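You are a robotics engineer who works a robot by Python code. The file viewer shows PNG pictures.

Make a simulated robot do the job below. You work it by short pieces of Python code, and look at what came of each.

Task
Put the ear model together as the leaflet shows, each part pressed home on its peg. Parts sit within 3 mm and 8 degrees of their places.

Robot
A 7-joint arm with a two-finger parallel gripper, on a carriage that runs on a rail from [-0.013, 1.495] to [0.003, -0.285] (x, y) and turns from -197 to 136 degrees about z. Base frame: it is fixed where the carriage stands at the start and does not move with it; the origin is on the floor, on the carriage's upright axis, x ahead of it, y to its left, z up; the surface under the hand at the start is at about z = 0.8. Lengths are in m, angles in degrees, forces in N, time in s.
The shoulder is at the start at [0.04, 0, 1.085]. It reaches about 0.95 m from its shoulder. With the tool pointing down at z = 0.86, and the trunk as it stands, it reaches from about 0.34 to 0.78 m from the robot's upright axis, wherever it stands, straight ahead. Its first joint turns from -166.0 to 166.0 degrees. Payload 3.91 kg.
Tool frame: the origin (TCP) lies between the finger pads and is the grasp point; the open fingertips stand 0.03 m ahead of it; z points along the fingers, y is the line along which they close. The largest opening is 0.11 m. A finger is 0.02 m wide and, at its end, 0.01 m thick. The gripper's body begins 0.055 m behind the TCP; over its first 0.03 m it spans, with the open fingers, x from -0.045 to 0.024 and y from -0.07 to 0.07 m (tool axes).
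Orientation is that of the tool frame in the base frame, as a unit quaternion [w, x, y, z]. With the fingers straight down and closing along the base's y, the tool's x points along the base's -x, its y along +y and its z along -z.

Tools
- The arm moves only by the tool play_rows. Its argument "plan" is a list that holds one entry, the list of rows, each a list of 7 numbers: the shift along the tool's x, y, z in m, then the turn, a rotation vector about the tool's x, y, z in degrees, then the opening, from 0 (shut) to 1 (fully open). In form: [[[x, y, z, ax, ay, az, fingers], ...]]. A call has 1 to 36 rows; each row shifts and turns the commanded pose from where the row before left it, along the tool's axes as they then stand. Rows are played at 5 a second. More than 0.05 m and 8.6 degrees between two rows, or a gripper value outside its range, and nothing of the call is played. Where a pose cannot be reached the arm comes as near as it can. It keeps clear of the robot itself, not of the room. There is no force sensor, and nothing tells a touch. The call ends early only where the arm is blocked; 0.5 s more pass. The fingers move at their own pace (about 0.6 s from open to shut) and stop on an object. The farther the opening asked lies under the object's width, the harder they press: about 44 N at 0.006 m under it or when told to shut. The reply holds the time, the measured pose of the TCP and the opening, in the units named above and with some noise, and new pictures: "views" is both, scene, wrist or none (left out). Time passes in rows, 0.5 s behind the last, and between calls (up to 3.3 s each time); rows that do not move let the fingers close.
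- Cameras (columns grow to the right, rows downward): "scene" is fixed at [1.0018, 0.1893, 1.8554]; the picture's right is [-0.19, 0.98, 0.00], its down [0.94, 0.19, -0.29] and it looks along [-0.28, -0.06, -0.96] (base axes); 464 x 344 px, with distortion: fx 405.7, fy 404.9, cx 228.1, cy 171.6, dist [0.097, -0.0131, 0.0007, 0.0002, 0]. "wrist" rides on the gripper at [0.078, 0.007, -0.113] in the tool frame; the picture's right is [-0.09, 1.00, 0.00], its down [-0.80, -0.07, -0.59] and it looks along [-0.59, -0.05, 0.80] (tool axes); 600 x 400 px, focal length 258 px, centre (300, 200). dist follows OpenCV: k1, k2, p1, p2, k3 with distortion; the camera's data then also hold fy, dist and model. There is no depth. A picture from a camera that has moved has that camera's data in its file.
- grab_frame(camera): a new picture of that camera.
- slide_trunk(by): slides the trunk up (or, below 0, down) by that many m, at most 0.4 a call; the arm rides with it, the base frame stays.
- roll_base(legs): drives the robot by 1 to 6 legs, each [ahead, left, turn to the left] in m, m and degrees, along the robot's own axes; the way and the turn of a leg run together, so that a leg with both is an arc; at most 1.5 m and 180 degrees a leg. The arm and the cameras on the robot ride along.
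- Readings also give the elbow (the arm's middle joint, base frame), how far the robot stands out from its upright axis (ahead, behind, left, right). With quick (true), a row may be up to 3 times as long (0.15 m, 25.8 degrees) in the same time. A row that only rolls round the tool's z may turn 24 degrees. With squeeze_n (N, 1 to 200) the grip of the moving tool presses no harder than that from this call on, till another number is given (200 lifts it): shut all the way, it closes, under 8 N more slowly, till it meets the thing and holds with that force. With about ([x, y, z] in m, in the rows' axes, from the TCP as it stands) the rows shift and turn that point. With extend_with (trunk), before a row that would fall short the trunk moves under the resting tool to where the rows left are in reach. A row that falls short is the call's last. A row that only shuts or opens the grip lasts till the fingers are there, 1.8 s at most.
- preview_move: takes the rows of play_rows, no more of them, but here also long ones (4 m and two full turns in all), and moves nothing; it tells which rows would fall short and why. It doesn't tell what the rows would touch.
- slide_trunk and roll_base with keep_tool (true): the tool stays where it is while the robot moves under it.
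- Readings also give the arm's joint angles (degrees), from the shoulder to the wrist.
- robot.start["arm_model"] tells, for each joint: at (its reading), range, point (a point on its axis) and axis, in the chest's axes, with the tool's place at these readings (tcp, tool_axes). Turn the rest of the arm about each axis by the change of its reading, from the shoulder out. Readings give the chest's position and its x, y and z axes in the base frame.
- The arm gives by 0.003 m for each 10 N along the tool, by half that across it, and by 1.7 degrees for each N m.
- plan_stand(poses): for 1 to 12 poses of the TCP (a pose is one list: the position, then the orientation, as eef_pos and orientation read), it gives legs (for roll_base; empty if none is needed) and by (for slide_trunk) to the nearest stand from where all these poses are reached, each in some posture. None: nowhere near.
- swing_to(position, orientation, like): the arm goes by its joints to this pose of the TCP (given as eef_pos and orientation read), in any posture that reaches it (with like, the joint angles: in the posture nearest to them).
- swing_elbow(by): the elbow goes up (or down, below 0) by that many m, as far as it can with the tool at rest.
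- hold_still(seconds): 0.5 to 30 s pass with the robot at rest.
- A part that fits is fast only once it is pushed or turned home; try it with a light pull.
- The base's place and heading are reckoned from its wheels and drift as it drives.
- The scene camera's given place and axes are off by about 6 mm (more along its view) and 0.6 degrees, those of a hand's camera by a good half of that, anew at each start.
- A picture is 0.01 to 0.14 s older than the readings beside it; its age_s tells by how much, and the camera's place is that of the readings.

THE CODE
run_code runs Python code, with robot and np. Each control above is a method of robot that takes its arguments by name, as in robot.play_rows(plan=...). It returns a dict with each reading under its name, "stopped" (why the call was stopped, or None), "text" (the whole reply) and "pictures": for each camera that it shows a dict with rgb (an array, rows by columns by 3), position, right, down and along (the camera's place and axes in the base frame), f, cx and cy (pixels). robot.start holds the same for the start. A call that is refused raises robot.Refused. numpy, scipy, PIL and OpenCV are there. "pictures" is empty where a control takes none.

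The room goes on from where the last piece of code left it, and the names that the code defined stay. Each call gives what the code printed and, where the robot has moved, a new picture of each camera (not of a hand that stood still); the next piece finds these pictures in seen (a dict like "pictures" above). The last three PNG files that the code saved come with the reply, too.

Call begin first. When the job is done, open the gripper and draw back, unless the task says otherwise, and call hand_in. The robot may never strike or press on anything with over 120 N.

Request:
begin()

```text
The code runs in /workdir/runs/start0.
t: 0.0
eef_pos: [0.529, -0.2484, 1.0706]
orientation: [0.001, 0.0, 1.0, 0.001]
gripper_width: 0.1101
joint angles: [35.8, 28.1, 12.2, 89.1, -6.4, 63.5, -22.1]
elbow: [0.2164, -0.1158, 1.4011]
trunk travel left (down, up): [-0.53, 0.06]
robot x, y, heading: [-0.0006, 0.0021, 0.2]
stands out: [0.582, 0.209, 1.706, 0.496]
chest position: [-0.0013, 0.0002, 1.085]
chest axes: [[1.0, 0.0, 0.0], [0.0, 1.0, 0.0], [0.0, 0.0, 1.0]]
at 0 s; pictures: scene, wrist
```

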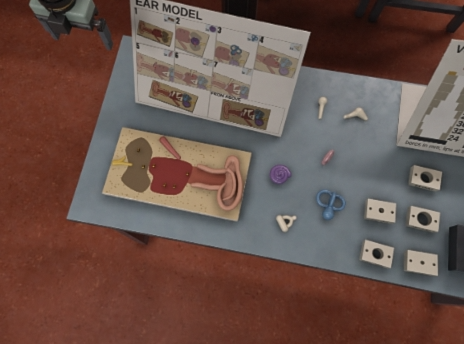

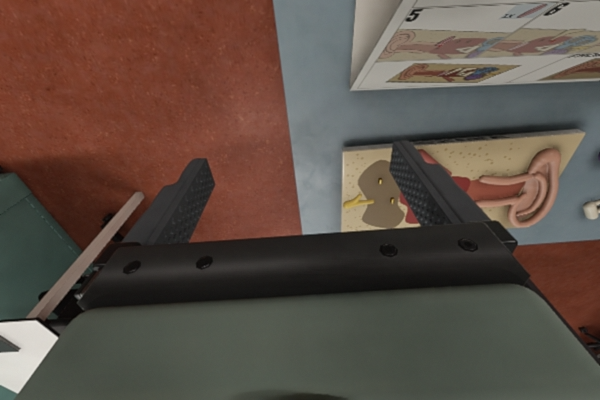

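```python
import cv2, json
from PIL import Image
print(robot.start.keys())
for k,v in robot.start.items():
    if k not in('pictures',): print(k, v)
for c,p in robot.start['pictures'].items():
    print(c,{k:v for k,v in p.items() if k!='rgb'})
def sv(name,rgb,s=1,box=None):
    im=Image.fromarray(np.asarray(rgb).astype(np.uint8))
    if box: im=im.crop(box)
    im=im.resize((int(im.width*s),int(im.height*s)),Image.LANCZOS); im.save(name)
sc=robot.start['pictures']['scene']['rgb']
sv('a.png',sc,3)
sv('b.png',sc,6,(125,0,320,140))
sv('c.png',sc,5,(95,85,385,245))
```

```text
dict_keys(['stopped', 'text', 't', 'eef_pos', 'orientation', 'gripper_width', 'joint angles', 'elbow', 'trunk travel left (down, up)', 'robot x, y, heading', 'stands out', 'chest position', 'chest axes', 'pictures', 'arm_model'])
stopped None
text t: 0.0
eef_pos: [0.529, -0.2484, 1.0706]
orientation: [0.001, 0.0, 1.0, 0.001]
gripper_width: 0.1101
joint angles: [35.8, 28.1, 12.2, 89.1, -6.4, 63.5, -22.1]
elbow: [0.2164, -0.1158, 1.4011]
trunk travel left (down, up): [-0.53, 0.06]
robot x, y, heading: [-0.0006, 0.0021, 0.2]
stands out: [0.582, 0.209, 1.706, 0.496]
chest position: [-0.0013, 0.0002, 1.085]
chest axes: [[1.0, 0.0, 0.0], [0.0, 1.0, 0.0], [0.0, 0.0, 1.0]]
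t 0.0
eef_pos [0.529, -0.2484, 1.0706]
orientation [0.001, 0.0, 1.0, 0.001]
gripper_width 0.1101
joint angles [35.8, 28.1, 12.2, 89.1, -6.4, 63.5, -22.1]
elbow [0.2164, -0.1158, 1.4011]
trunk travel left (down, up) [-0.53, 0.06]
robot x, y, heading [-0.0006, 0.0021, 0.2]
stands out [0.582, 0.209, 1.706, 0.496]
chest position [-0.0013, 0.0002, 1.085]
chest axes [[1.0, 0.0, 0.0], [0.0, 1.0, 0.0], [0.0, 0.0, 1.0]]
arm_model {'at': [35.81, 28.14, 12.24, 89.08, -6.41, 63.46, -22.12], 'range': [[-164.0, 164.0], [-84.0, 118.0], [-147.0, 147.0], [2.0, 147.0], [-164.0, 164.0], [-115.0, 115.0], [-172.0, 172.0]], 'point': [[0.04, 0.0, -0.16], [0.04, 0.0, 0.0], [0.0836, -0.0315, 0.1005], [0.2165, -0.1174, 0.3176], [0.3259, -0.1664, 0.2998], [0.5288, -0.2489, 0.1904], [0.5288, -0.2488, 0.1204]], 'axis': [[0.0, 0.0, -1.0], [0.5851, 0.811, 0.0], [0.3825, -0.276, 0.8818], [0.4202, 0.9019, 0.1], [0.8289, -0.3367, -0.4468], [0.3764, 0.9265, 0.0002], [0.0, 0.0002, -1.0]], 'slides': [False, False, False, False, False, False, False], 'tcp': [0.5288, -0.2488, -0.0146], 'tool_axes': [[-1.0, -0.0002, 0.0], [-0.0002, 1.0, 0.0002], [0.0, 0.0002, -1.0]]}
scene {'position': array([1.0018, 0.1893, 1.8554]), 'right': array([-0.1941,  0.981 ,  0.    ]), 'down': array([ 0.9387,  0.1858, -0.2903]), 'along': array([-0.2848, -0.0564, -0.9569]), 'f': 405.7, 'cx': 228.1, 'cy': 171.6, 'fy': 404.9, 'dist': array([ 0.097 , -0.0131,  0.0007,  0.0002,  0.    ]), 'model': 'radial', 'age_s': 0.074}
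wrist {'position': array([ 0.4496, -0.2408,  1.1836]), 'right': array([8.730e-02, 9.961e-01, 3.000e-04]), 'down': array([ 0.8009, -0.0703,  0.5947]), 'along': array([ 0.5924, -0.0518, -0.804 ]), 'f': 258.2, 'cx': 300.0, 'cy': 200.0, 'age_s': 0.019}
at 0 s; pictures: a.png, b.png, c.png
```

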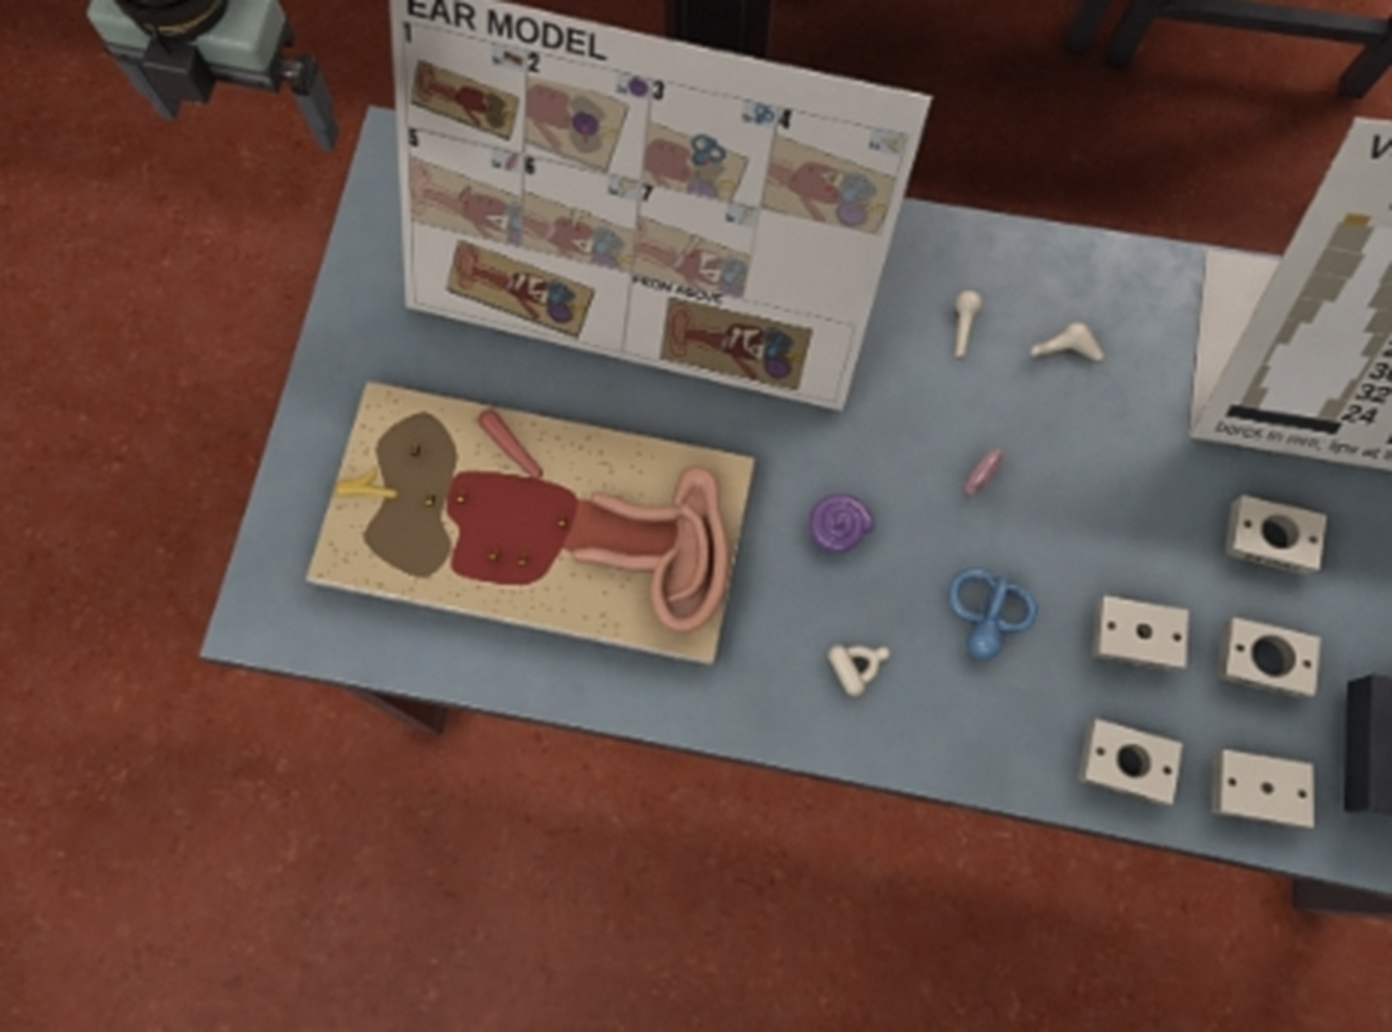

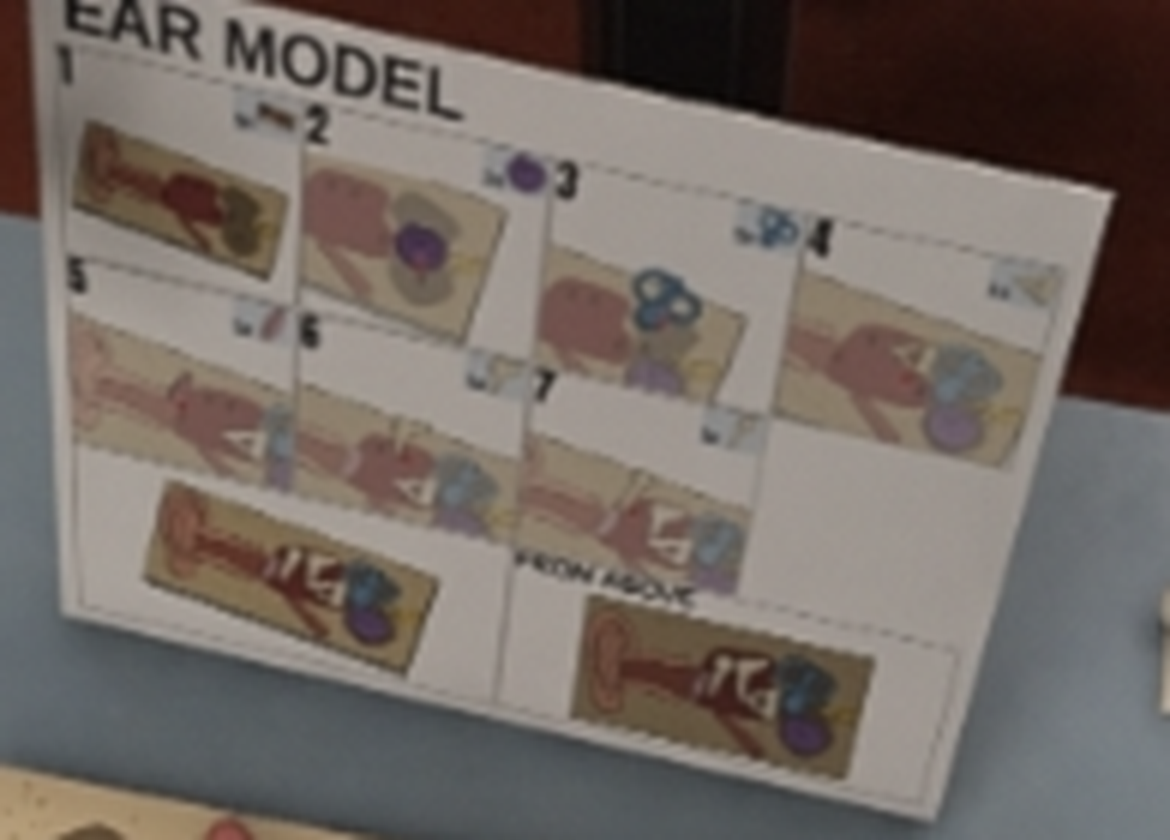

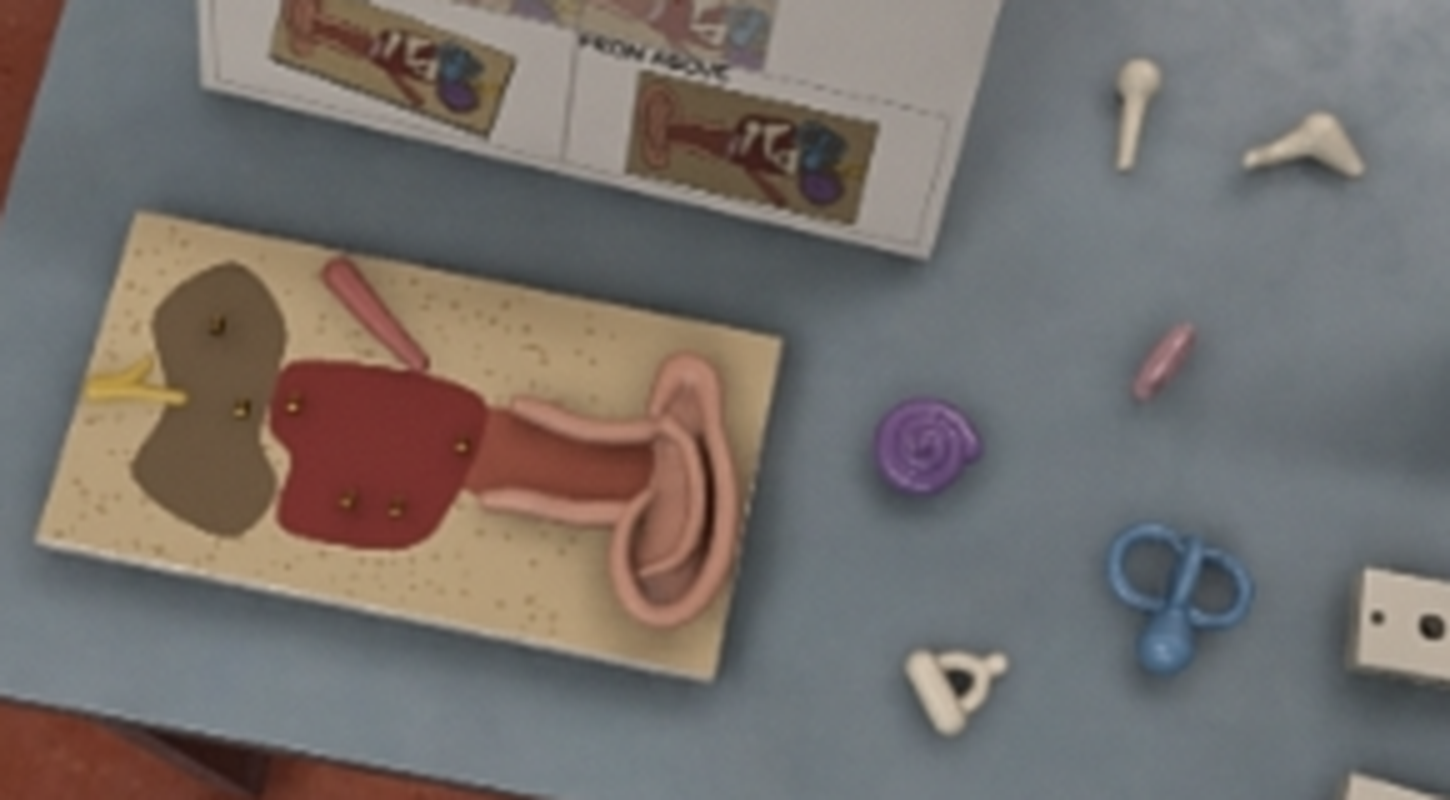

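```python
from scipy.spatial.transform import Rotation as Rot
def ray(p,u,v):
    if 'dist' in p:
        K=np.array([[p['f'],0,p['cx']],[0,p['fy'],p['cy']],[0,0,1]])
        x,y=cv2.undistortPoints(np.array([[[u,v]]],float),K,np.array(p['dist']))[0,0]
    else: x,y=(u-p['cx'])/p['f'],(v-p['cy'])/p['f']
    d=np.array(p['along'])+x*np.array(p['right'])+y*np.array(p['down'])
    return d/np.linalg.norm(d)
def onz(p,u,v,z):
    d=ray(p,u,v); o=np.array(p['position']); return o+d*(z-o[2])/d[2]
def proj(p,X):
    X=np.atleast_2d(X)-p['position']
    z=X@p['along']; x=X@p['right']/z; y=X@p['down']/z
    if 'dist' in p:
        k=p['dist']; r2=x*x+y*y; s=1+k[0]*r2+k[1]*r2*r2
        x,y=x*s+2*k[2]*x*y+k[3]*(r2+2*x*x), y*s+k[2]*(r2+2*y*y)+2*k[3]*x*y
        return np.c_[p['cx']+p['f']*x,p['cy']+p['fy']*y]
    return np.c_[p['cx']+p['f']*x,p['cy']+p['f']*y]
def tri(obs):
    A=np.zeros((3,3));b=np.zeros(3)
    for p,u,v in obs:
        d=ray(p,u,v);M=np.eye(3)-np.outer(d,d);A+=M;b+=M@p['position']
    X=np.linalg.solve(A,b)
    return X,[np.round(proj(p,X)[0]-[u,v],1) for p,u,v in obs]
np.set_printoptions(precision=4,suppress=True,linewidth=160)
S0=robot.start['pictures']['scene'];W0=robot.start['pictures']['wrist']
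for n,(u,v) in dict(bTL=(367,382),bTR=(754,457),bBR=(713,662),bBL=(307,580),leafBL=(407,307),leafBR=(842,408),coch=(840,522),stap=(858,668),canal=(992,610),drum=(983,472),mall=(966,320),inc=(1070,340),tabTL=(370,107),tabBL=(203,656),v1=(1192,437)).items():
    print(n,onz(S0,u/3,v/3,0.8),onz(S0,u/3,v/3,0.82))
print(tri([(S0,367/3,382/3),(W0,343,152)]))
print(tri([(S0,754/3,457/3),(W0,585,132)]))
print(tri([(S0,407/3,307/3),(W0,352,90)]))
for z in (0.95,1.0,1.05,1.1): print(onz(S0,931/3,97/3,z))
```

```text
bTL [ 0.618  -0.1876  0.8   ] [ 0.6253 -0.1805  0.82  ]
bTR [0.6207 0.1791 0.8   ] [0.6279 0.1793 0.82  ]
bBR [0.8148 0.1778 0.8   ] [0.8183 0.178  0.82  ]
bBL [ 0.8115 -0.1883  0.8   ] [ 0.8151 -0.1811  0.82  ]
leafBL [ 0.5362 -0.171   0.8   ] [ 0.5451 -0.1642  0.82  ]
leafBR [0.5573 0.2506 0.8   ] [0.5658 0.2495 0.82  ]
coch [0.6671 0.2664 0.8   ] [0.6734 0.2649 0.82  ]
stap [0.7952 0.3024 0.8   ] [0.7991 0.3002 0.82  ]
canal [0.7211 0.4095 0.8   ] [0.7264 0.4053 0.82  ]
drum [0.5948 0.386  0.8   ] [0.6025 0.3822 0.82  ]
mall [0.4468 0.3508 0.8   ] [0.4573 0.3478 0.82  ]
inc [0.4493 0.4481 0.8   ] [0.4598 0.4432 0.82  ]
tabTL [ 0.3327 -0.2609  0.8   ] [ 0.3454 -0.2523  0.82  ]
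tabBL [ 0.8932 -0.2554  0.8   ] [ 0.8953 -0.2469  0.82  ]
v1 [0.5253 0.5654 0.8   ] [0.5344 0.5582 0.82  ]
(array([ 0.6281, -0.1855,  0.8207]), [array([-2.2,  0.5]), array([ 3.2, -2.2])])
(array([0.6304, 0.1759, 0.813 ]), [array([-1.6,  1.5]), array([ 5. , -2.6])])
(array([ 0.5423, -0.1729,  0.8068]), [array([-1.8,  0.7]), array([ 3.1, -2.7])])
[0.3247 0.2701 0.95  ]
[0.3621 0.2656 1.    ]
[0.3995 0.2612 1.05  ]
[0.4369 0.2567 1.1   ]
at 0 s; pictures: none, as the robot has not moved
```

```python
R0=np.diag([-1.,1,-1])
def q2R(q): return Rot.from_quat([q[1],q[2],q[3],q[0]]).as_matrix()
def R2q(R):
    q=Rot.from_matrix(R).as_quat(); return [float(q[3]),float(q[0]),float(q[1]),float(q[2])]
def Rz(a): return Rot.from_euler('z',a,degrees=True).as_matrix()
def Ry(a): return Rot.from_euler('y',a,degrees=True).as_matrix()
def Rx(a): return Rot.from_euler('x',a,degrees=True).as_matrix()
def Rt(psi,ty=0,tx=0): return Rz(psi)@R0@Ry(ty)@Rx(tx)
class St: pass
st=St(); st.p=np.array(robot.start['eef_pos']); st.R=q2R(robot.start['orientation']); st.g=1.0; st.last=robot.start
st.p=np.array([0.5288,-0.2488,1.0704]); st.R=Rt(0)
def mkrows(p0,Ra,p1,Rb,g,step=0.04,astep=8,nmin=1):
    rv=Rot.from_matrix(Ra.T@Rb).as_rotvec(degrees=True)
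    n=int(max(nmin,np.ceil(np.linalg.norm(p1-p0)/step),np.ceil(np.linalg.norm(rv)/astep)))
    rows=[];R=Ra.copy();dR=Rot.from_rotvec(rv/n,degrees=True).as_matrix()
    for i in range(n):
        d=R.T@((p1-p0)/n); rows.append([*map(float,d),*map(float,rv/n),float(g)]); R=R@dR
    return rows
def rep(r):
    p=np.array(r['eef_pos']);R=q2R(r['orientation'])
    print('t',r['t'],'pos',p,'err mm',np.round((p-st.p)*1000,1),'rot err',np.round(Rot.from_matrix(R@st.R.T).as_rotvec(degrees=True),2),'w',r['gripper_width'],'J',r['joint angles'],'stop',r['stopped'])
def go(p=None,R=None,g=None,step=0.04,astep=8,nmin=1,views=None,quiet=False,hold=0,**kw):
    p=st.p.copy() if p is None else np.array(p,float); R=st.R if R is None else R; g=st.g if g is None else g
    rows=mkrows(st.p,st.R,p,R,g,step,astep,nmin)+[[0,0,0,0,0,0,float(g)]]*hold
    while rows:
        a=dict(kw)
        if views and len(rows)<=36: a['views']=views
        r=robot.play_rows(plan=[rows[:36]],**a); rows=rows[36:]
        if r['stopped']: break
    st.p=p;st.R=R;st.g=g;st.last=r
    if not quiet or r['stopped']: rep(r)
    if r['stopped']:
        print(r['text']); st.p=np.array(r['eef_pos']); st.R=q2R(r['orientation']); raise RuntimeError('stopped')
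    return r
def prev(p,R):
    rows=mkrows(st.p,st.R,np.array(p,float),R,st.g,0.1,20)
    print(robot.preview_move(plan=[rows])['text'])
r=go([0.53,-0.25,1.2])
print(r['text'])
prev([0.72,0.0,1.2],Rt(0))
prev([0.72,0.0,1.15],Rt(170))
prev([0.72,0.0,1.15],Rt(-170))
```

```text
t 1.2 pos [ 0.5282 -0.2506  1.2001] err mm [-1.8 -0.6  0.1] rot err [ 0.11 -0.11  0.  ] w 0.1101 J [35.3, 24.1, 12.1, 74.1, -5.0, 82.3, -23.6] stop None
t: 1.2
eef_pos: [0.5282, -0.2506, 1.2001]
orientation: [0.001, 0.0, 1.0, 0.001]
gripper_width: 0.1101
joint angles: [35.3, 24.1, 12.1, 74.1, -5.0, 82.3, -23.6]
elbow: [0.2002, -0.1056, 1.415]
joints allow a turn about the tool's z of: [210.0, -160.0]
trunk travel left (down, up): [-0.53, 0.06]
robot x, y, heading: [-0.0007, 0.0021, 0.2]
stands out: [0.581, 0.209, 1.706, 0.496]
chest position: [-0.0013, 0.0001, 1.085]
chest axes: [[1.0, 0.0, 0.0], [0.0, 1.0, 0.0001], [0.0, -0.0001, 1.0]]
would fall short: row 4 (row 4: the arm is stretched; short by 0.012 m and 0.0 degrees; the last pose is in reach with the trunk moved by 0.05 m; with extend_with the robot looks for a place from which the rows are in reach)
every row is in reach
every row is in reach
at 1 s; pictures: scene, wrist
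```

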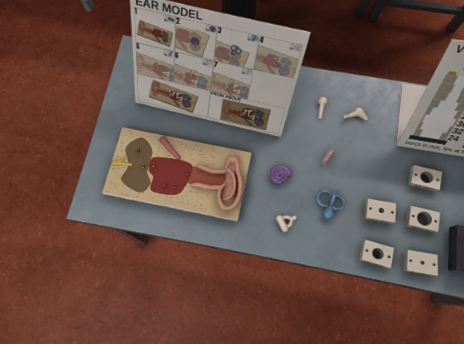

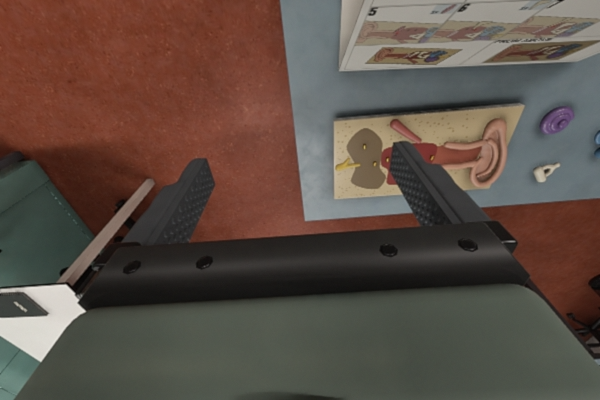

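```python
go([0.66,-0.25,1.17])
go([0.68,-0.05,1.15],Rt(-90))
r=go([0.68,0.04,1.1],Rt(-175),views='wrist')
print(r['text'])
P={}
P['l0']=r['pictures']['wrist']
prev([0.62,0.04,1.0],Rt(-175,-25))
prev([0.62,0.04,1.0],Rt(-175,-15))
```

```text
t 3.1 pos [ 0.66  -0.249  1.17 ] err mm [0. 1. 0.] rot err [ 0.11 -0.11  0.  ] w 0.1101 J [25.4, 49.8, 11.0, 34.8, -8.4, 95.8, -19.1] stop None
t 6.1 pos [ 0.6797 -0.0489  1.1499] err mm [-0.3  1.1 -0.1] rot err [ 0.16 -0.16  0.08] w 0.1101 J [2.5, 41.3, -4.1, 53.2, 2.8, 85.4, 84.1] stop None
t 8.9 pos [0.6801 0.0393 1.1004] err mm [ 0.1 -0.7  0.4] rot err [ 0.    0.   -0.19] w 0.1101 J [-12.9, 42.6, -18.3, 60.2, 12.6, 78.8, 172.0] stop None
t: 8.9
eef_pos: [0.6801, 0.0393, 1.1004]
orientation: [0.0, 0.999, 0.042, 0.0]
gripper_width: 0.1101
joint angles: [-12.9, 42.6, -18.3, 60.2, 12.6, 78.8, 172.0]
elbow: [0.32, 0.0504, 1.3376]
joints allow a turn about the tool's z of: [0.0, -360.0]
trunk travel left (down, up): [-0.53, 0.06]
robot x, y, heading: [-0.0006, 0.0021, 0.2]
stands out: [0.782, 0.209, 1.706, 0.496]
chest position: [-0.0008, 0.0007, 1.0838]
chest axes: [[1.0, 0.0, 0.0], [0.0, 1.0, 0.0], [0.0, 0.0, 1.0]]
every row is in reach
every row is in reach
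at 9 s; pictures: scene, wrist
```

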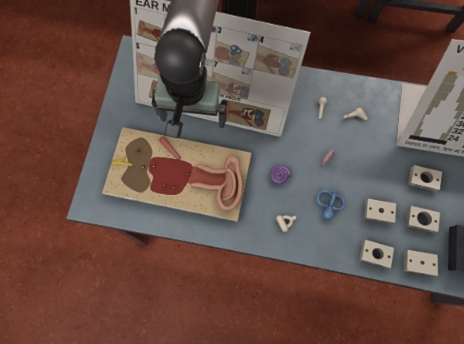

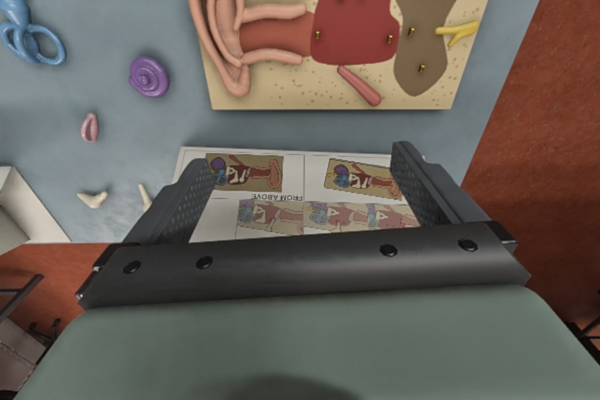

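```python
go([0.66,0.04,1.08],Rt(-170,-15))
prev([0.60,0.04,1.05],Rt(-170,-35))
prev([0.60,0.04,1.05],Rt(-170,-45))
r=go([0.62,0.04,1.05],Rt(-170,-28),views='wrist')
P['l1']=r['pictures']['wrist']
sv('a.png',P['l1']['rgb'][::-1,::-1],2.5)
```

```text
t 9.9 pos [0.6606 0.0408 1.081 ] err mm [0.6 0.8 1. ] rot err [ 0.05 -0.12 -0.05] w 0.1101 J [-11.5, 50.3, -17.3, 50.3, 10.4, 95.7, 168.2] stop None
every row is in reach
would fall short: row 2 (row 2: joint 6, 7 at its end (1 is at the shoulder); short by 0.015 m and 7.0 degrees; the last pose is in reach with the trunk moved by 0.05 m; with extend_with the robot looks for a place from which the rows are in reach)
t 11.2 pos [0.6203 0.0397 1.0501] err mm [ 0.3 -0.3  0.1] rot err [-0.23 -0.03 -0.01] w 0.1101 J [-12.8, 52.2, -17.7, 54.4, 8.5, 102.5, 168.2] stop None
at 11 s; pictures: scene, wrist, a.png
```

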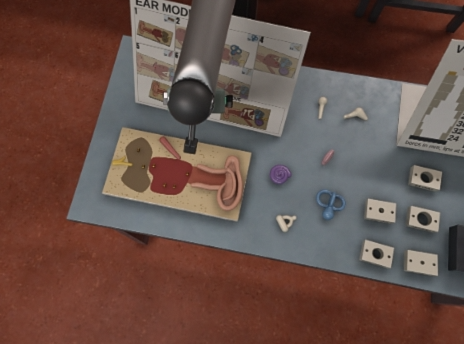

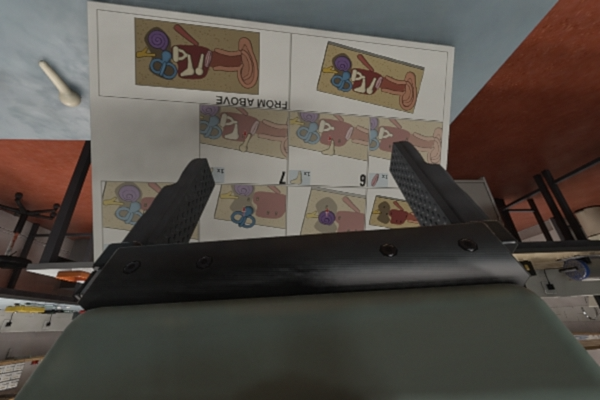

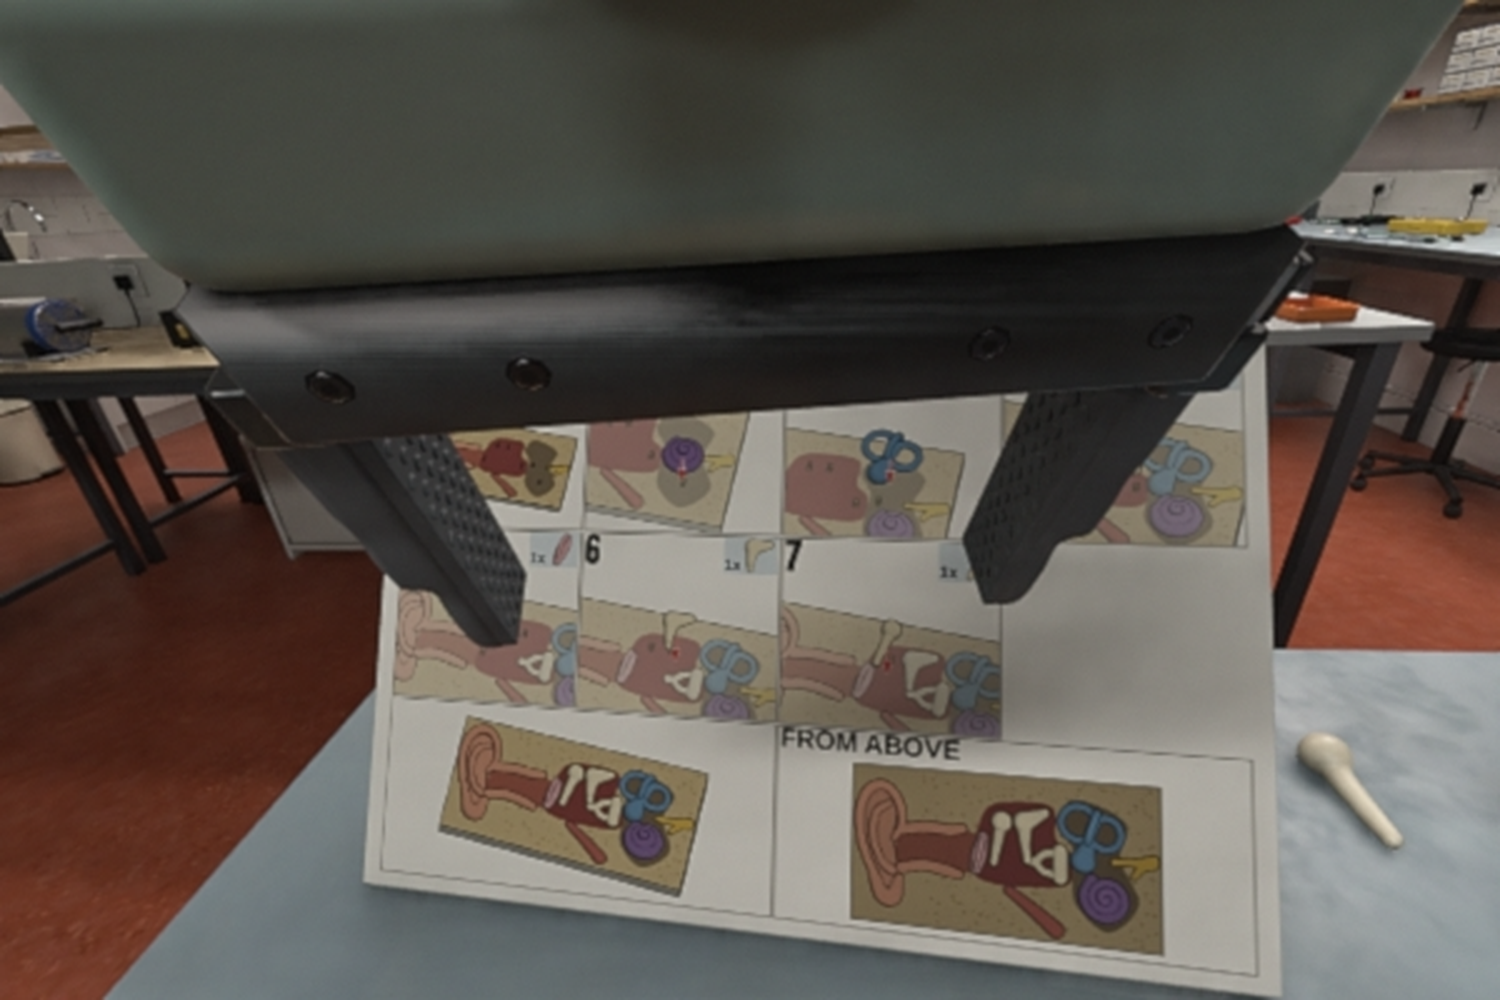

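```python
print(tri([(P['l0'],181,147),(P['l1'],88,2),(S0,842/3,408/3)]))
print(tri([(W0,352,90),(P['l1'],454,47),(S0,407/3,307/3)]))
# FROM ABOVE picture corner (left-top in reading direction) and (left-bottom)
print(tri([(P['l0'],282,192),(P['l1'],(1500-853)/2.5,(1000-765)/2.5),(S0,125+587/6,597/6)]))
print(tri([(P['l0'],284,155),(P['l1'],(1500-851)/2.5,(1000-917)/2.5),(S0,125+572/6,718/6)]))
# right edge of panel 4's bottom
print(tri([(P['l1'],(1500-1247)/2.5,(1000-547)/2.5),(S0,125+1012/6,470/6)]))
sv('a.png',P['l0']['rgb'],2.5,(0,0,600,250))
```

```text
(array([0.5609, 0.2517, 0.7926]), [array([0.1, 2. ]), array([2.2, 3.1]), array([-0.2,  2.2])])
(array([ 0.5445, -0.1741,  0.8039]), [array([ 1.8, -1.4]), array([-3.6,  3.7]), array([-2.2,  1.8])])
(array([0.5009, 0.0736, 0.8448]), [array([-0.4,  1.5]), array([-0.9, -2. ]), array([-0.7, -0. ])])
(array([0.5307, 0.0722, 0.7683]), [array([-0. ,  2.8]), array([-0.2, -2. ]), array([-0.3,  1. ])])
(array([0.4672, 0.2482, 0.9584]), [array([-0.1, -0. ]), array([-0., -0.])])
at 11 s; pictures: a.png
```

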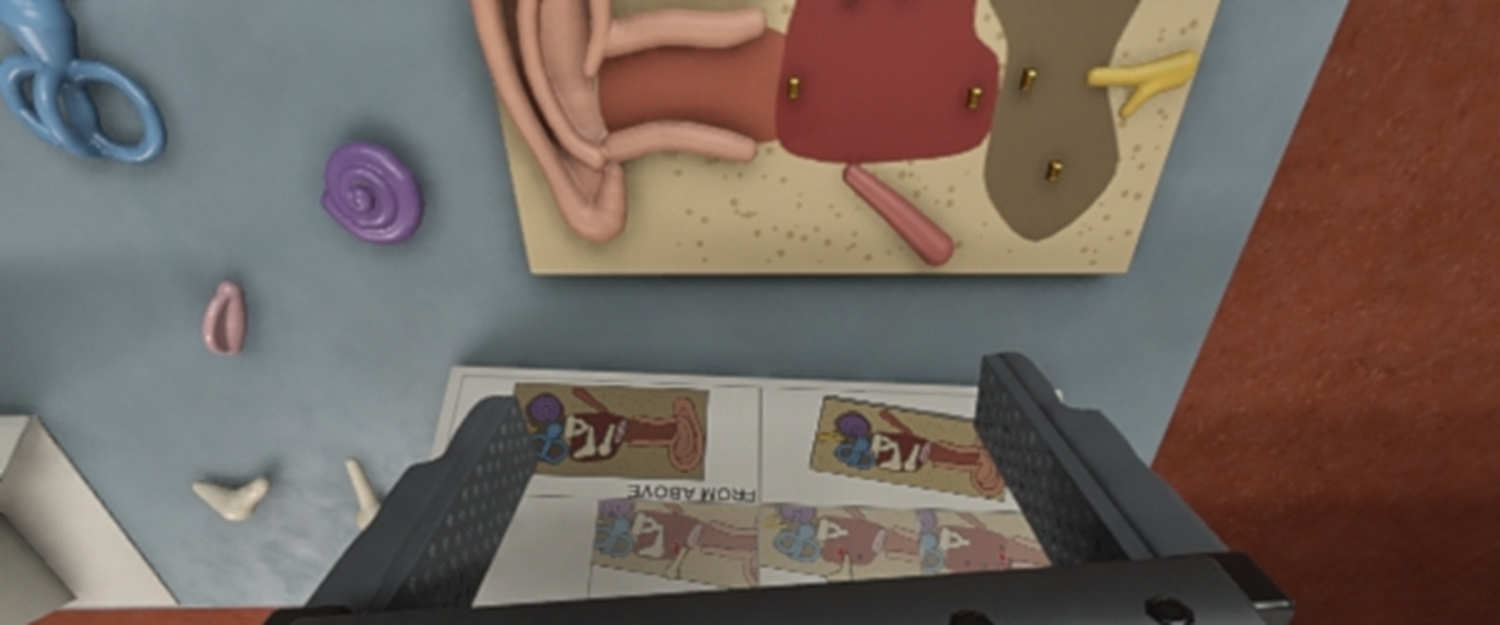

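```python
go([0.60,0.13,0.98],Rt(-168,-28))
r=go([0.575,0.14,0.925],Rt(-168,-30),views='wrist')
P['l2']=r['pictures']['wrist']
sv('a.png',P['l2']['rgb'][::-1,::-1],2.5)
```

```text
t 12.3 pos [0.5998 0.1286 0.98  ] err mm [-0.2 -1.4  0. ] rot err [-0.27  0.13 -0.23] w 0.1101 J [-22.4, 55.2, -19.1, 61.1, 13.3, 94.1, 173.1] stop None
t 13.2 pos [0.5743 0.1388 0.9252] err mm [-0.7 -1.2  0.2] rot err [-0.3   0.05  0.21] w 0.1101 J [-24.3, 56.8, -18.5, 68.0, 14.0, 87.9, 173.2] stop None
at 13 s; pictures: scene, wrist, a.png
```

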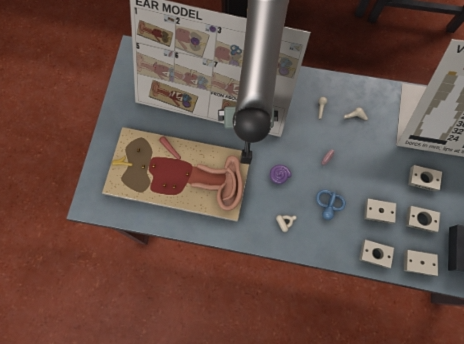

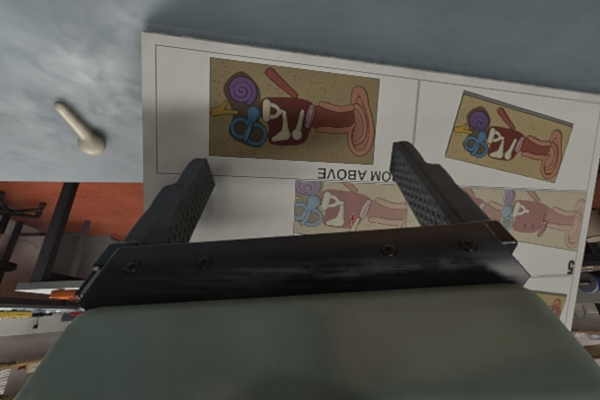

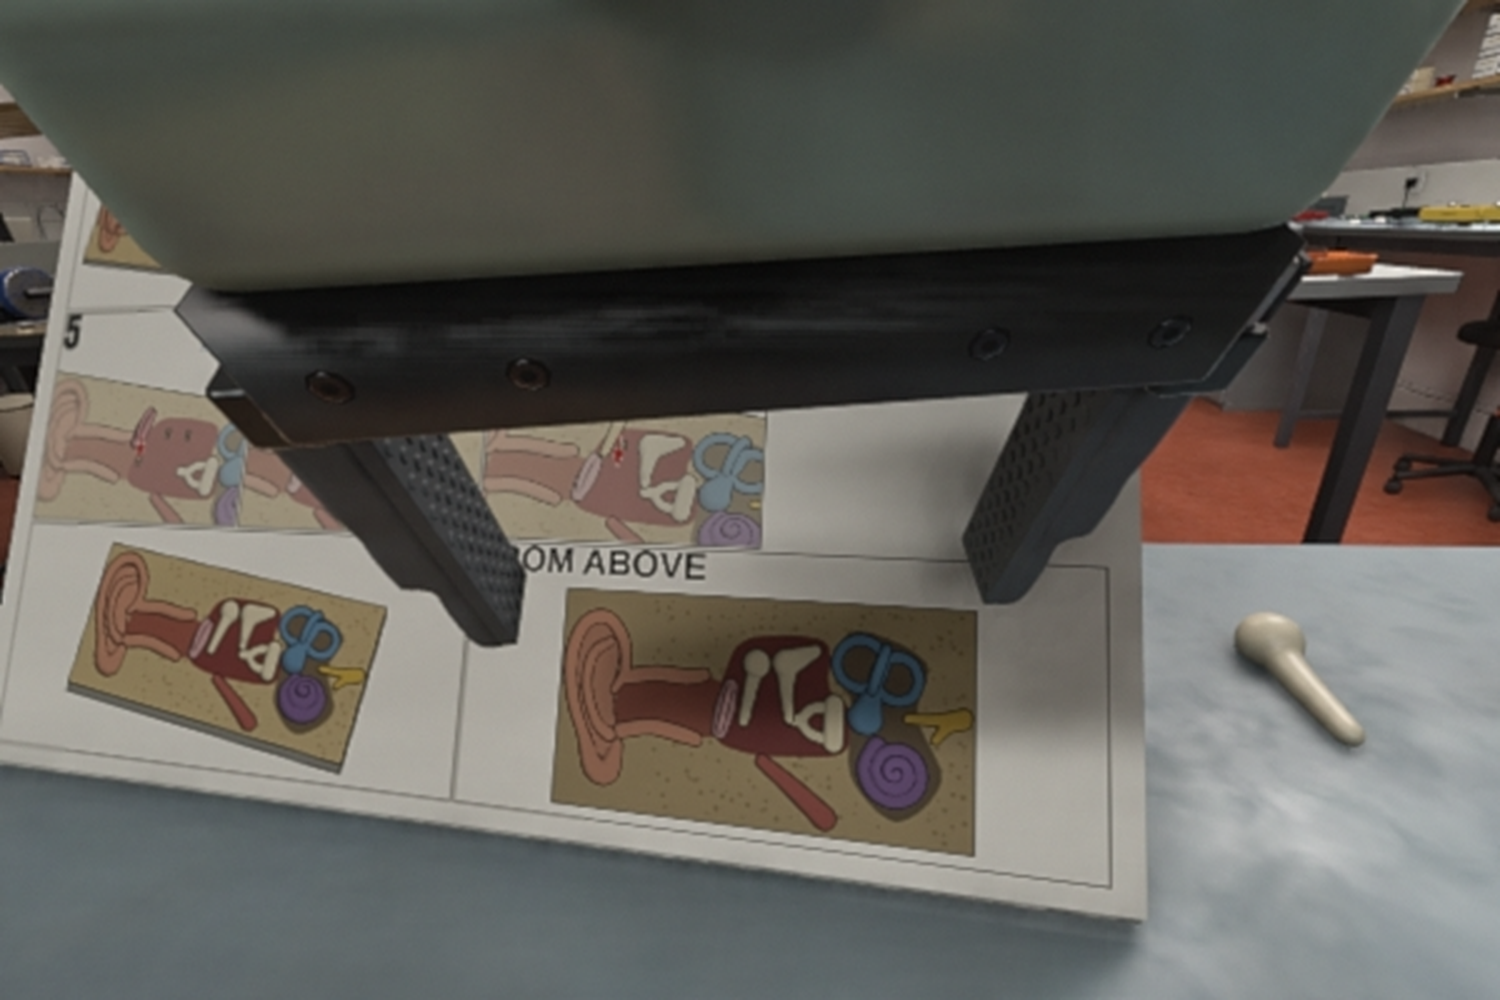

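```python
def fl(x,y): return ((1500-x)/2.5-0.5,(1000-y)/2.5-0.5)
prs=[((853,765),(567,589)),((851,917),(552,801)),((1161,788),(977,611)),((1163,955),(973,855)),((1255,975),(1111,886)),((1252,760),(1108,568)),((1279,994),(1146,918)),((466,716),(113,544)),((441,829),(68,689))]
XX=[]
for a,b in prs:
    X,e=tri([(P['l1'],*fl(*a)),(P['l2'],*fl(*b))]);print(X,e);XX.append(X)
XX=np.array(XX);c=XX.mean(0);n=np.linalg.svd(XX-c)[2][2];print(c,n,(XX-c)@n)
src=np.float32([fl(*prs[i][1]) for i in (0,2,3,1)])
dst=np.float32([[50,50],[1490,50],[1490,810],[50,810]])
H=cv2.getPerspectiveTransform(src,dst)
Image.fromarray(cv2.warpPerspective(P['l2']['rgb'],H,(1540,860),flags=cv2.INTER_CUBIC)).save('a.png')
```

```text
[0.5249 0.071  0.8734] [array([ 0.2, -0.3]), array([-0.3,  0.4])]
[0.5584 0.0699 0.8152] [array([ 0.1, -0.6]), array([-0.4,  0.8])]
[0.531  0.2009 0.8745] [array([ 0.5, -0.4]), array([-0.7,  0.7])]
[0.5667 0.1983 0.8176] [array([ 0.2, -0.7]), array([-0.4,  1. ])]
[0.5684 0.2347 0.8118] [array([ 0.2, -0.4]), array([-0.3,  0.6])]
[0.5244 0.2375 0.8862] [array([ 0.7, -0.3]), array([-1. ,  0.6])]
[0.5718 0.2435 0.8056] [array([ 0.3, -0.7]), array([-0.5,  1. ])]
[ 0.5081 -0.1243  0.8771] [array([ 0.3, -0.4]), array([-0.5,  0.4])]
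[ 0.537  -0.1346  0.829 ] [array([ 0.3, -0.6]), array([-0.6,  0.6])]
[0.5434 0.1108 0.8434] [-0.8587  0.0513 -0.5098] [-0.0015 -0.0006 -0.0006 -0.0024  0.001   0.001   0.0017  0.001   0.0002]
at 13 s; pictures: a.png
```

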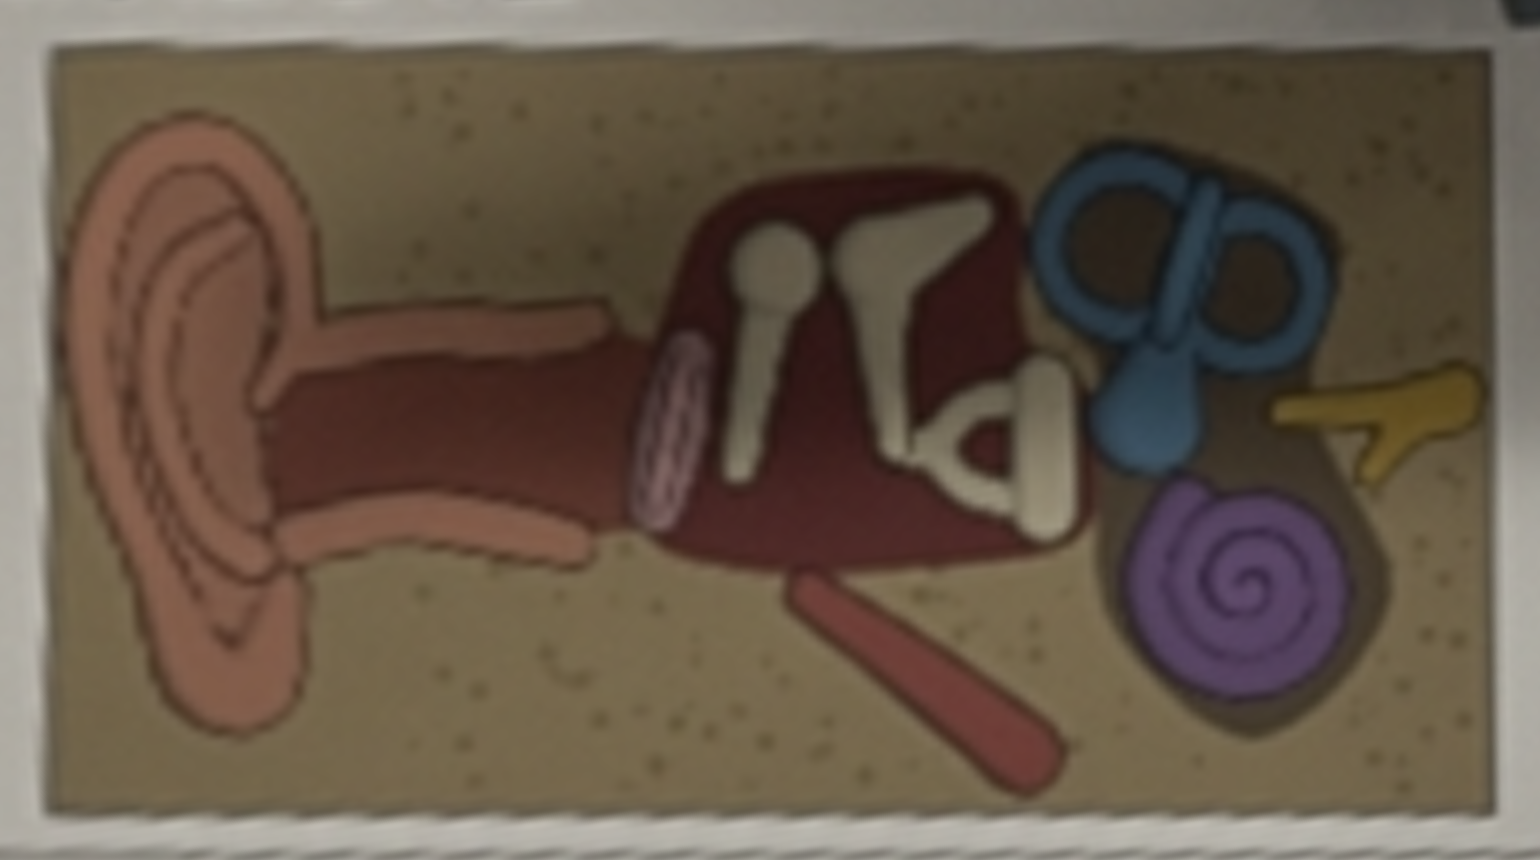

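```python
Lc=c.copy();Ln=-n.copy()
def leafclear(p,R):
    pts=np.array([[x,y,z] for x in(-.011,.011) for y in(-.07,.07) for z in (0.03,)]+[[x,y,z] for x in(-.05,.03) for y in(-.1,.1) for z in (-0.055,-0.12)])
    W=np.array(p)+pts@R.T
    return ((W-Lc)@Ln).min()
def shot(name,p=None,R=None,**kw):
    r=go(p,R,views='wrist',**kw); w=dict(r['pictures']['wrist']); w['tcp']=np.array(r['eef_pos']); w['R']=q2R(r['orientation']); w['cmd']=(st.p.copy(),st.R.copy()); P[name]=w; return w
L=[([0.567,0.155,0.905],Rt(-168,-36)),([0.568,0.175,0.905],Rt(-166,-38)),([0.565,0.135,0.91],Rt(-168,-36)),([0.562,0.16,0.915],Rt(-164,-40))]
for i,(p,R) in enumerate(L):
    print(leafclear(p,R))
    assert leafclear(p,R)>0.015
    shot('fa%d'%i,p,R)
sv('a.png',np.vstack([P['fa%d'%i]['rgb'][:240][::-1,::-1] for i in range(4)]),1.5)
```

```text
0.0023211889871867317
Traceback (most recent call last):
  File "code9", line 12, in <module>
    assert leafclear(p,R)>0.015
           ^^^^^^^^^^^^^^^^^^^^
AssertionError
at 13 s; pictures: none, as the robot has not moved
```

```python
print(leafclear(st.p,st.R))
L=[([0.58,0.17,0.922],Rt(-166,-38)),([0.58,0.15,0.92],Rt(-168,-39)),([0.578,0.125,0.922],Rt(-168,-37)),([0.578,0.10,0.92],Rt(-170,-39)),([0.575,0.03,0.92],Rt(-170,-38)),([0.57,-0.04,0.92],Rt(-175,-38))]
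for i,(p,R) in enumerate(L):
    print(leafclear(p,R))
    assert leafclear(p,R)>0.015
    shot('fa%d'%i,p,R)
sv('a.png',np.vstack([np.hstack([P['fa%d'%(i*2+j)]['rgb'][:240][::-1,::-1] for j in range(2)]) for i in range(3)]),1.3)
```

```text
0.02045710066109176
0.019572263046947595
t 14.1 pos [0.5812 0.1697 0.9232] err mm [ 1.2 -0.3  1.2] rot err [ 0.19 -0.12 -0.09] w 0.1101 J [-27.1, 65.4, -23.5, 54.5, 18.8, 101.7, 172.7] stop None
0.021366647483031655
t 14.6 pos [0.5791 0.1513 0.9201] err mm [-0.9  1.3  0.1] rot err [0.26 0.01 0.08] w 0.1101 J [-25.5, 65.2, -23.8, 55.9, 19.0, 101.6, 172.0] stop None
0.02195680026581505
t 15.3 pos [0.5796 0.1253 0.923 ] err mm [1.6 0.3 1. ] rot err [0.14 0.21 0.06] w 0.1101 J [-24.7, 62.6, -24.8, 60.9, 18.0, 97.8, 169.4] stop None
0.02404505951675915
t 16.0 pos [0.5801 0.0996 0.9193] err mm [ 2.1 -0.4 -0.7] rot err [ 0.21  0.07 -0.1 ] w 0.1101 J [-22.4, 63.5, -25.3, 60.4, 18.0, 99.5, 168.7] stop None
0.02506029648848891
t 16.8 pos [0.5761 0.0292 0.9187] err mm [ 1.1 -0.8 -1.3] rot err [ 0.21  0.34 -0.13] w 0.1101 J [-18.4, 61.4, -27.2, 65.7, 15.4, 95.5, 162.2] stop None
0.029130486535070856
t 17.6 pos [ 0.5704 -0.0401  0.9195] err mm [ 0.4 -0.1 -0.5] rot err [ 0.27 -0.14  0.  ] w 0.1101 J [-12.7, 60.8, -29.2, 67.7, 15.5, 94.0, 159.3] stop None
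at 18 s; pictures: scene, wrist, a.png
```

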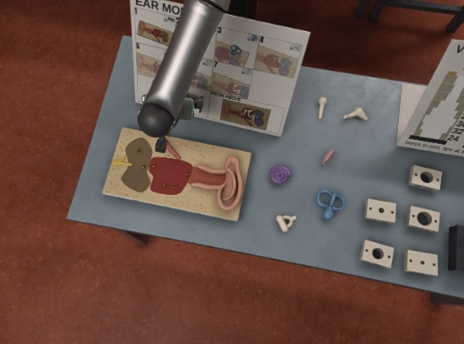

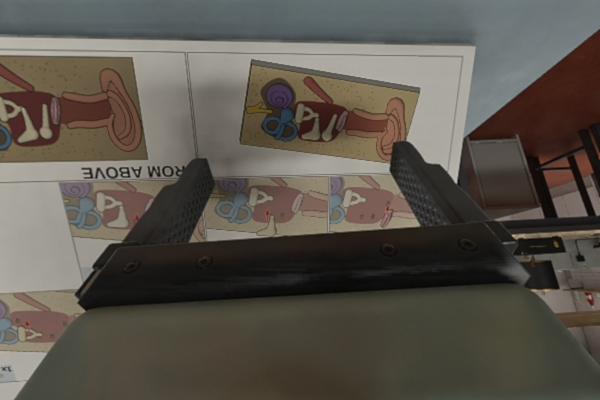

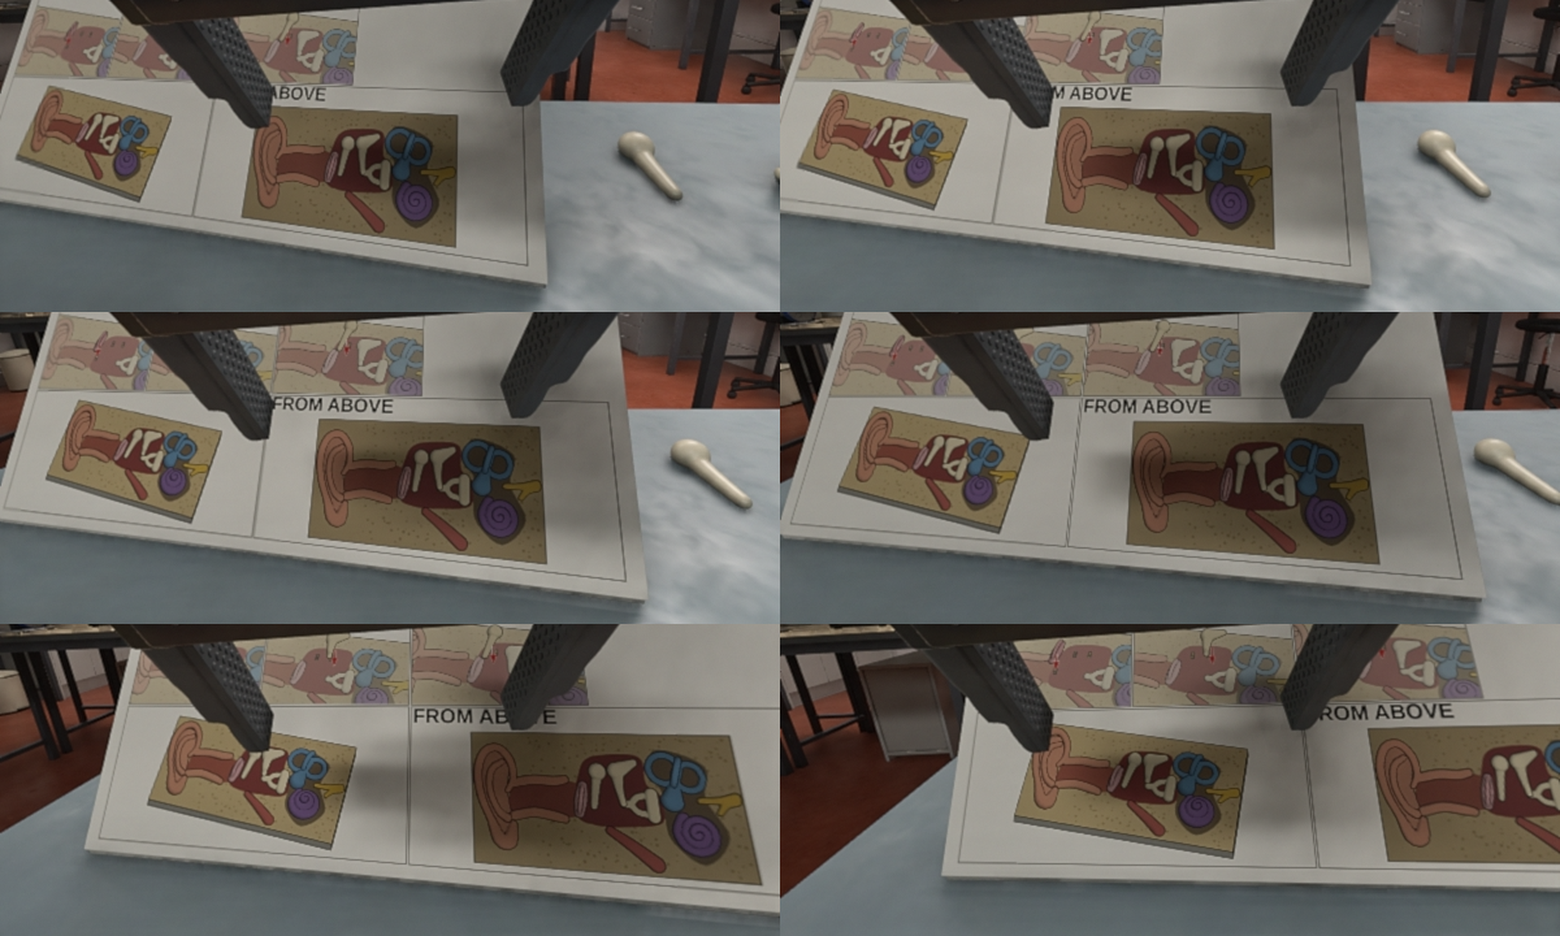

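```python
L=[([0.53,-0.06,0.99],Rt(-175,-38)),([0.535,0.04,0.99],Rt(-172,-38)),([0.495,0.14,1.08],Rt(-165,-38)),([0.485,0.03,1.08],Rt(-172,-38)),([0.48,-0.07,1.08],Rt(-177,-38))]
for i,(p,R) in enumerate(L):
    print(leafclear(p,R))
    assert leafclear(p,R)>0.015
    shot('sp%d'%i,p,R)
Lu=np.cross([0,0,1],Ln);Lu/=np.linalg.norm(Lu);Lv=np.cross(Ln,Lu)
def rectplane(p,o,eu,ev,ur,vr,res):
    us=np.arange(ur[0],ur[1],res*np.sign(ur[1]-ur[0]));vs=np.arange(vr[0],vr[1],res*np.sign(vr[1]-vr[0]))
    U,V=np.meshgrid(us,vs);X=o+U[...,None]*eu+V[...,None]*ev
    uv=proj(p,X.reshape(-1,3)).reshape(*U.shape,2).astype(np.float32)
    return cv2.remap(p['rgb'],uv[...,0],uv[...,1],cv2.INTER_CUBIC)
print(Lu,Lv)
a=np.hstack([rectplane(P['sp0'],Lc,Lu,Lv,(-0.29,-0.08),(0.04,0.15),0.00022),rectplane(P['sp1'],Lc,Lu,Lv,(-0.08,0.04),(0.04,0.15),0.00022)])
b=np.hstack([rectplane(P['sp4'],Lc,Lu,Lv,(-0.29,-0.08),(0.13,0.26),0.00028),rectplane(P['sp3'],Lc,Lu,Lv,(-0.08,0.03),(0.13,0.26),0.00028),rectplane(P['sp2'],Lc,Lu,Lv,(0.03,0.14),(0.13,0.26),0.00028)])
sv('a.png',a);sv('b.png',b)
```

```text
0.03149532522885208
t 18.6 pos [ 0.5306 -0.0599  0.9897] err mm [ 0.6  0.1 -0.3] rot err [ 0.31 -0.14  0.11] w 0.1101 J [-14.7, 49.8, -32.2, 78.5, 11.8, 94.1, 156.2] stop None
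0.02776348365393708
t 19.5 pos [0.5355 0.0406 0.9897] err mm [ 0.5  0.6 -0.3] rot err [-0.2   0.38 -0.05] w 0.1101 J [-23.1, 50.2, -30.0, 76.7, 14.5, 96.5, 163.6] stop None
0.027797536092898114
t 20.8 pos [0.4937 0.1408 1.08  ] err mm [-1.3  0.8  0. ] rot err [-0.16 -0.13  0.01] w 0.1101 J [-34.8, 40.2, -29.0, 78.2, 12.5, 103.8, 169.2] stop None
0.031224540587294607
t 21.8 pos [0.4842 0.0312 1.0803] err mm [-0.8  1.2  0.3] rot err [0.11 0.04 0.09] w 0.1101 J [-27.1, 36.8, -33.4, 85.9, 10.1, 100.1, 163.0] stop None
0.03693549855481406
t 22.8 pos [ 0.4821 -0.0701  1.0802] err mm [ 2.1 -0.1  0.2] rot err [ 0.25 -0.04 -0.17] w 0.1101 J [-18.0, 37.5, -36.8, 86.1, 7.9, 99.0, 155.8] stop None
[ 0.0596  0.9982 -0.    ] [-0.5089  0.0304  0.8603]
at 23 s; pictures: scene, wrist, a.png, b.png
```

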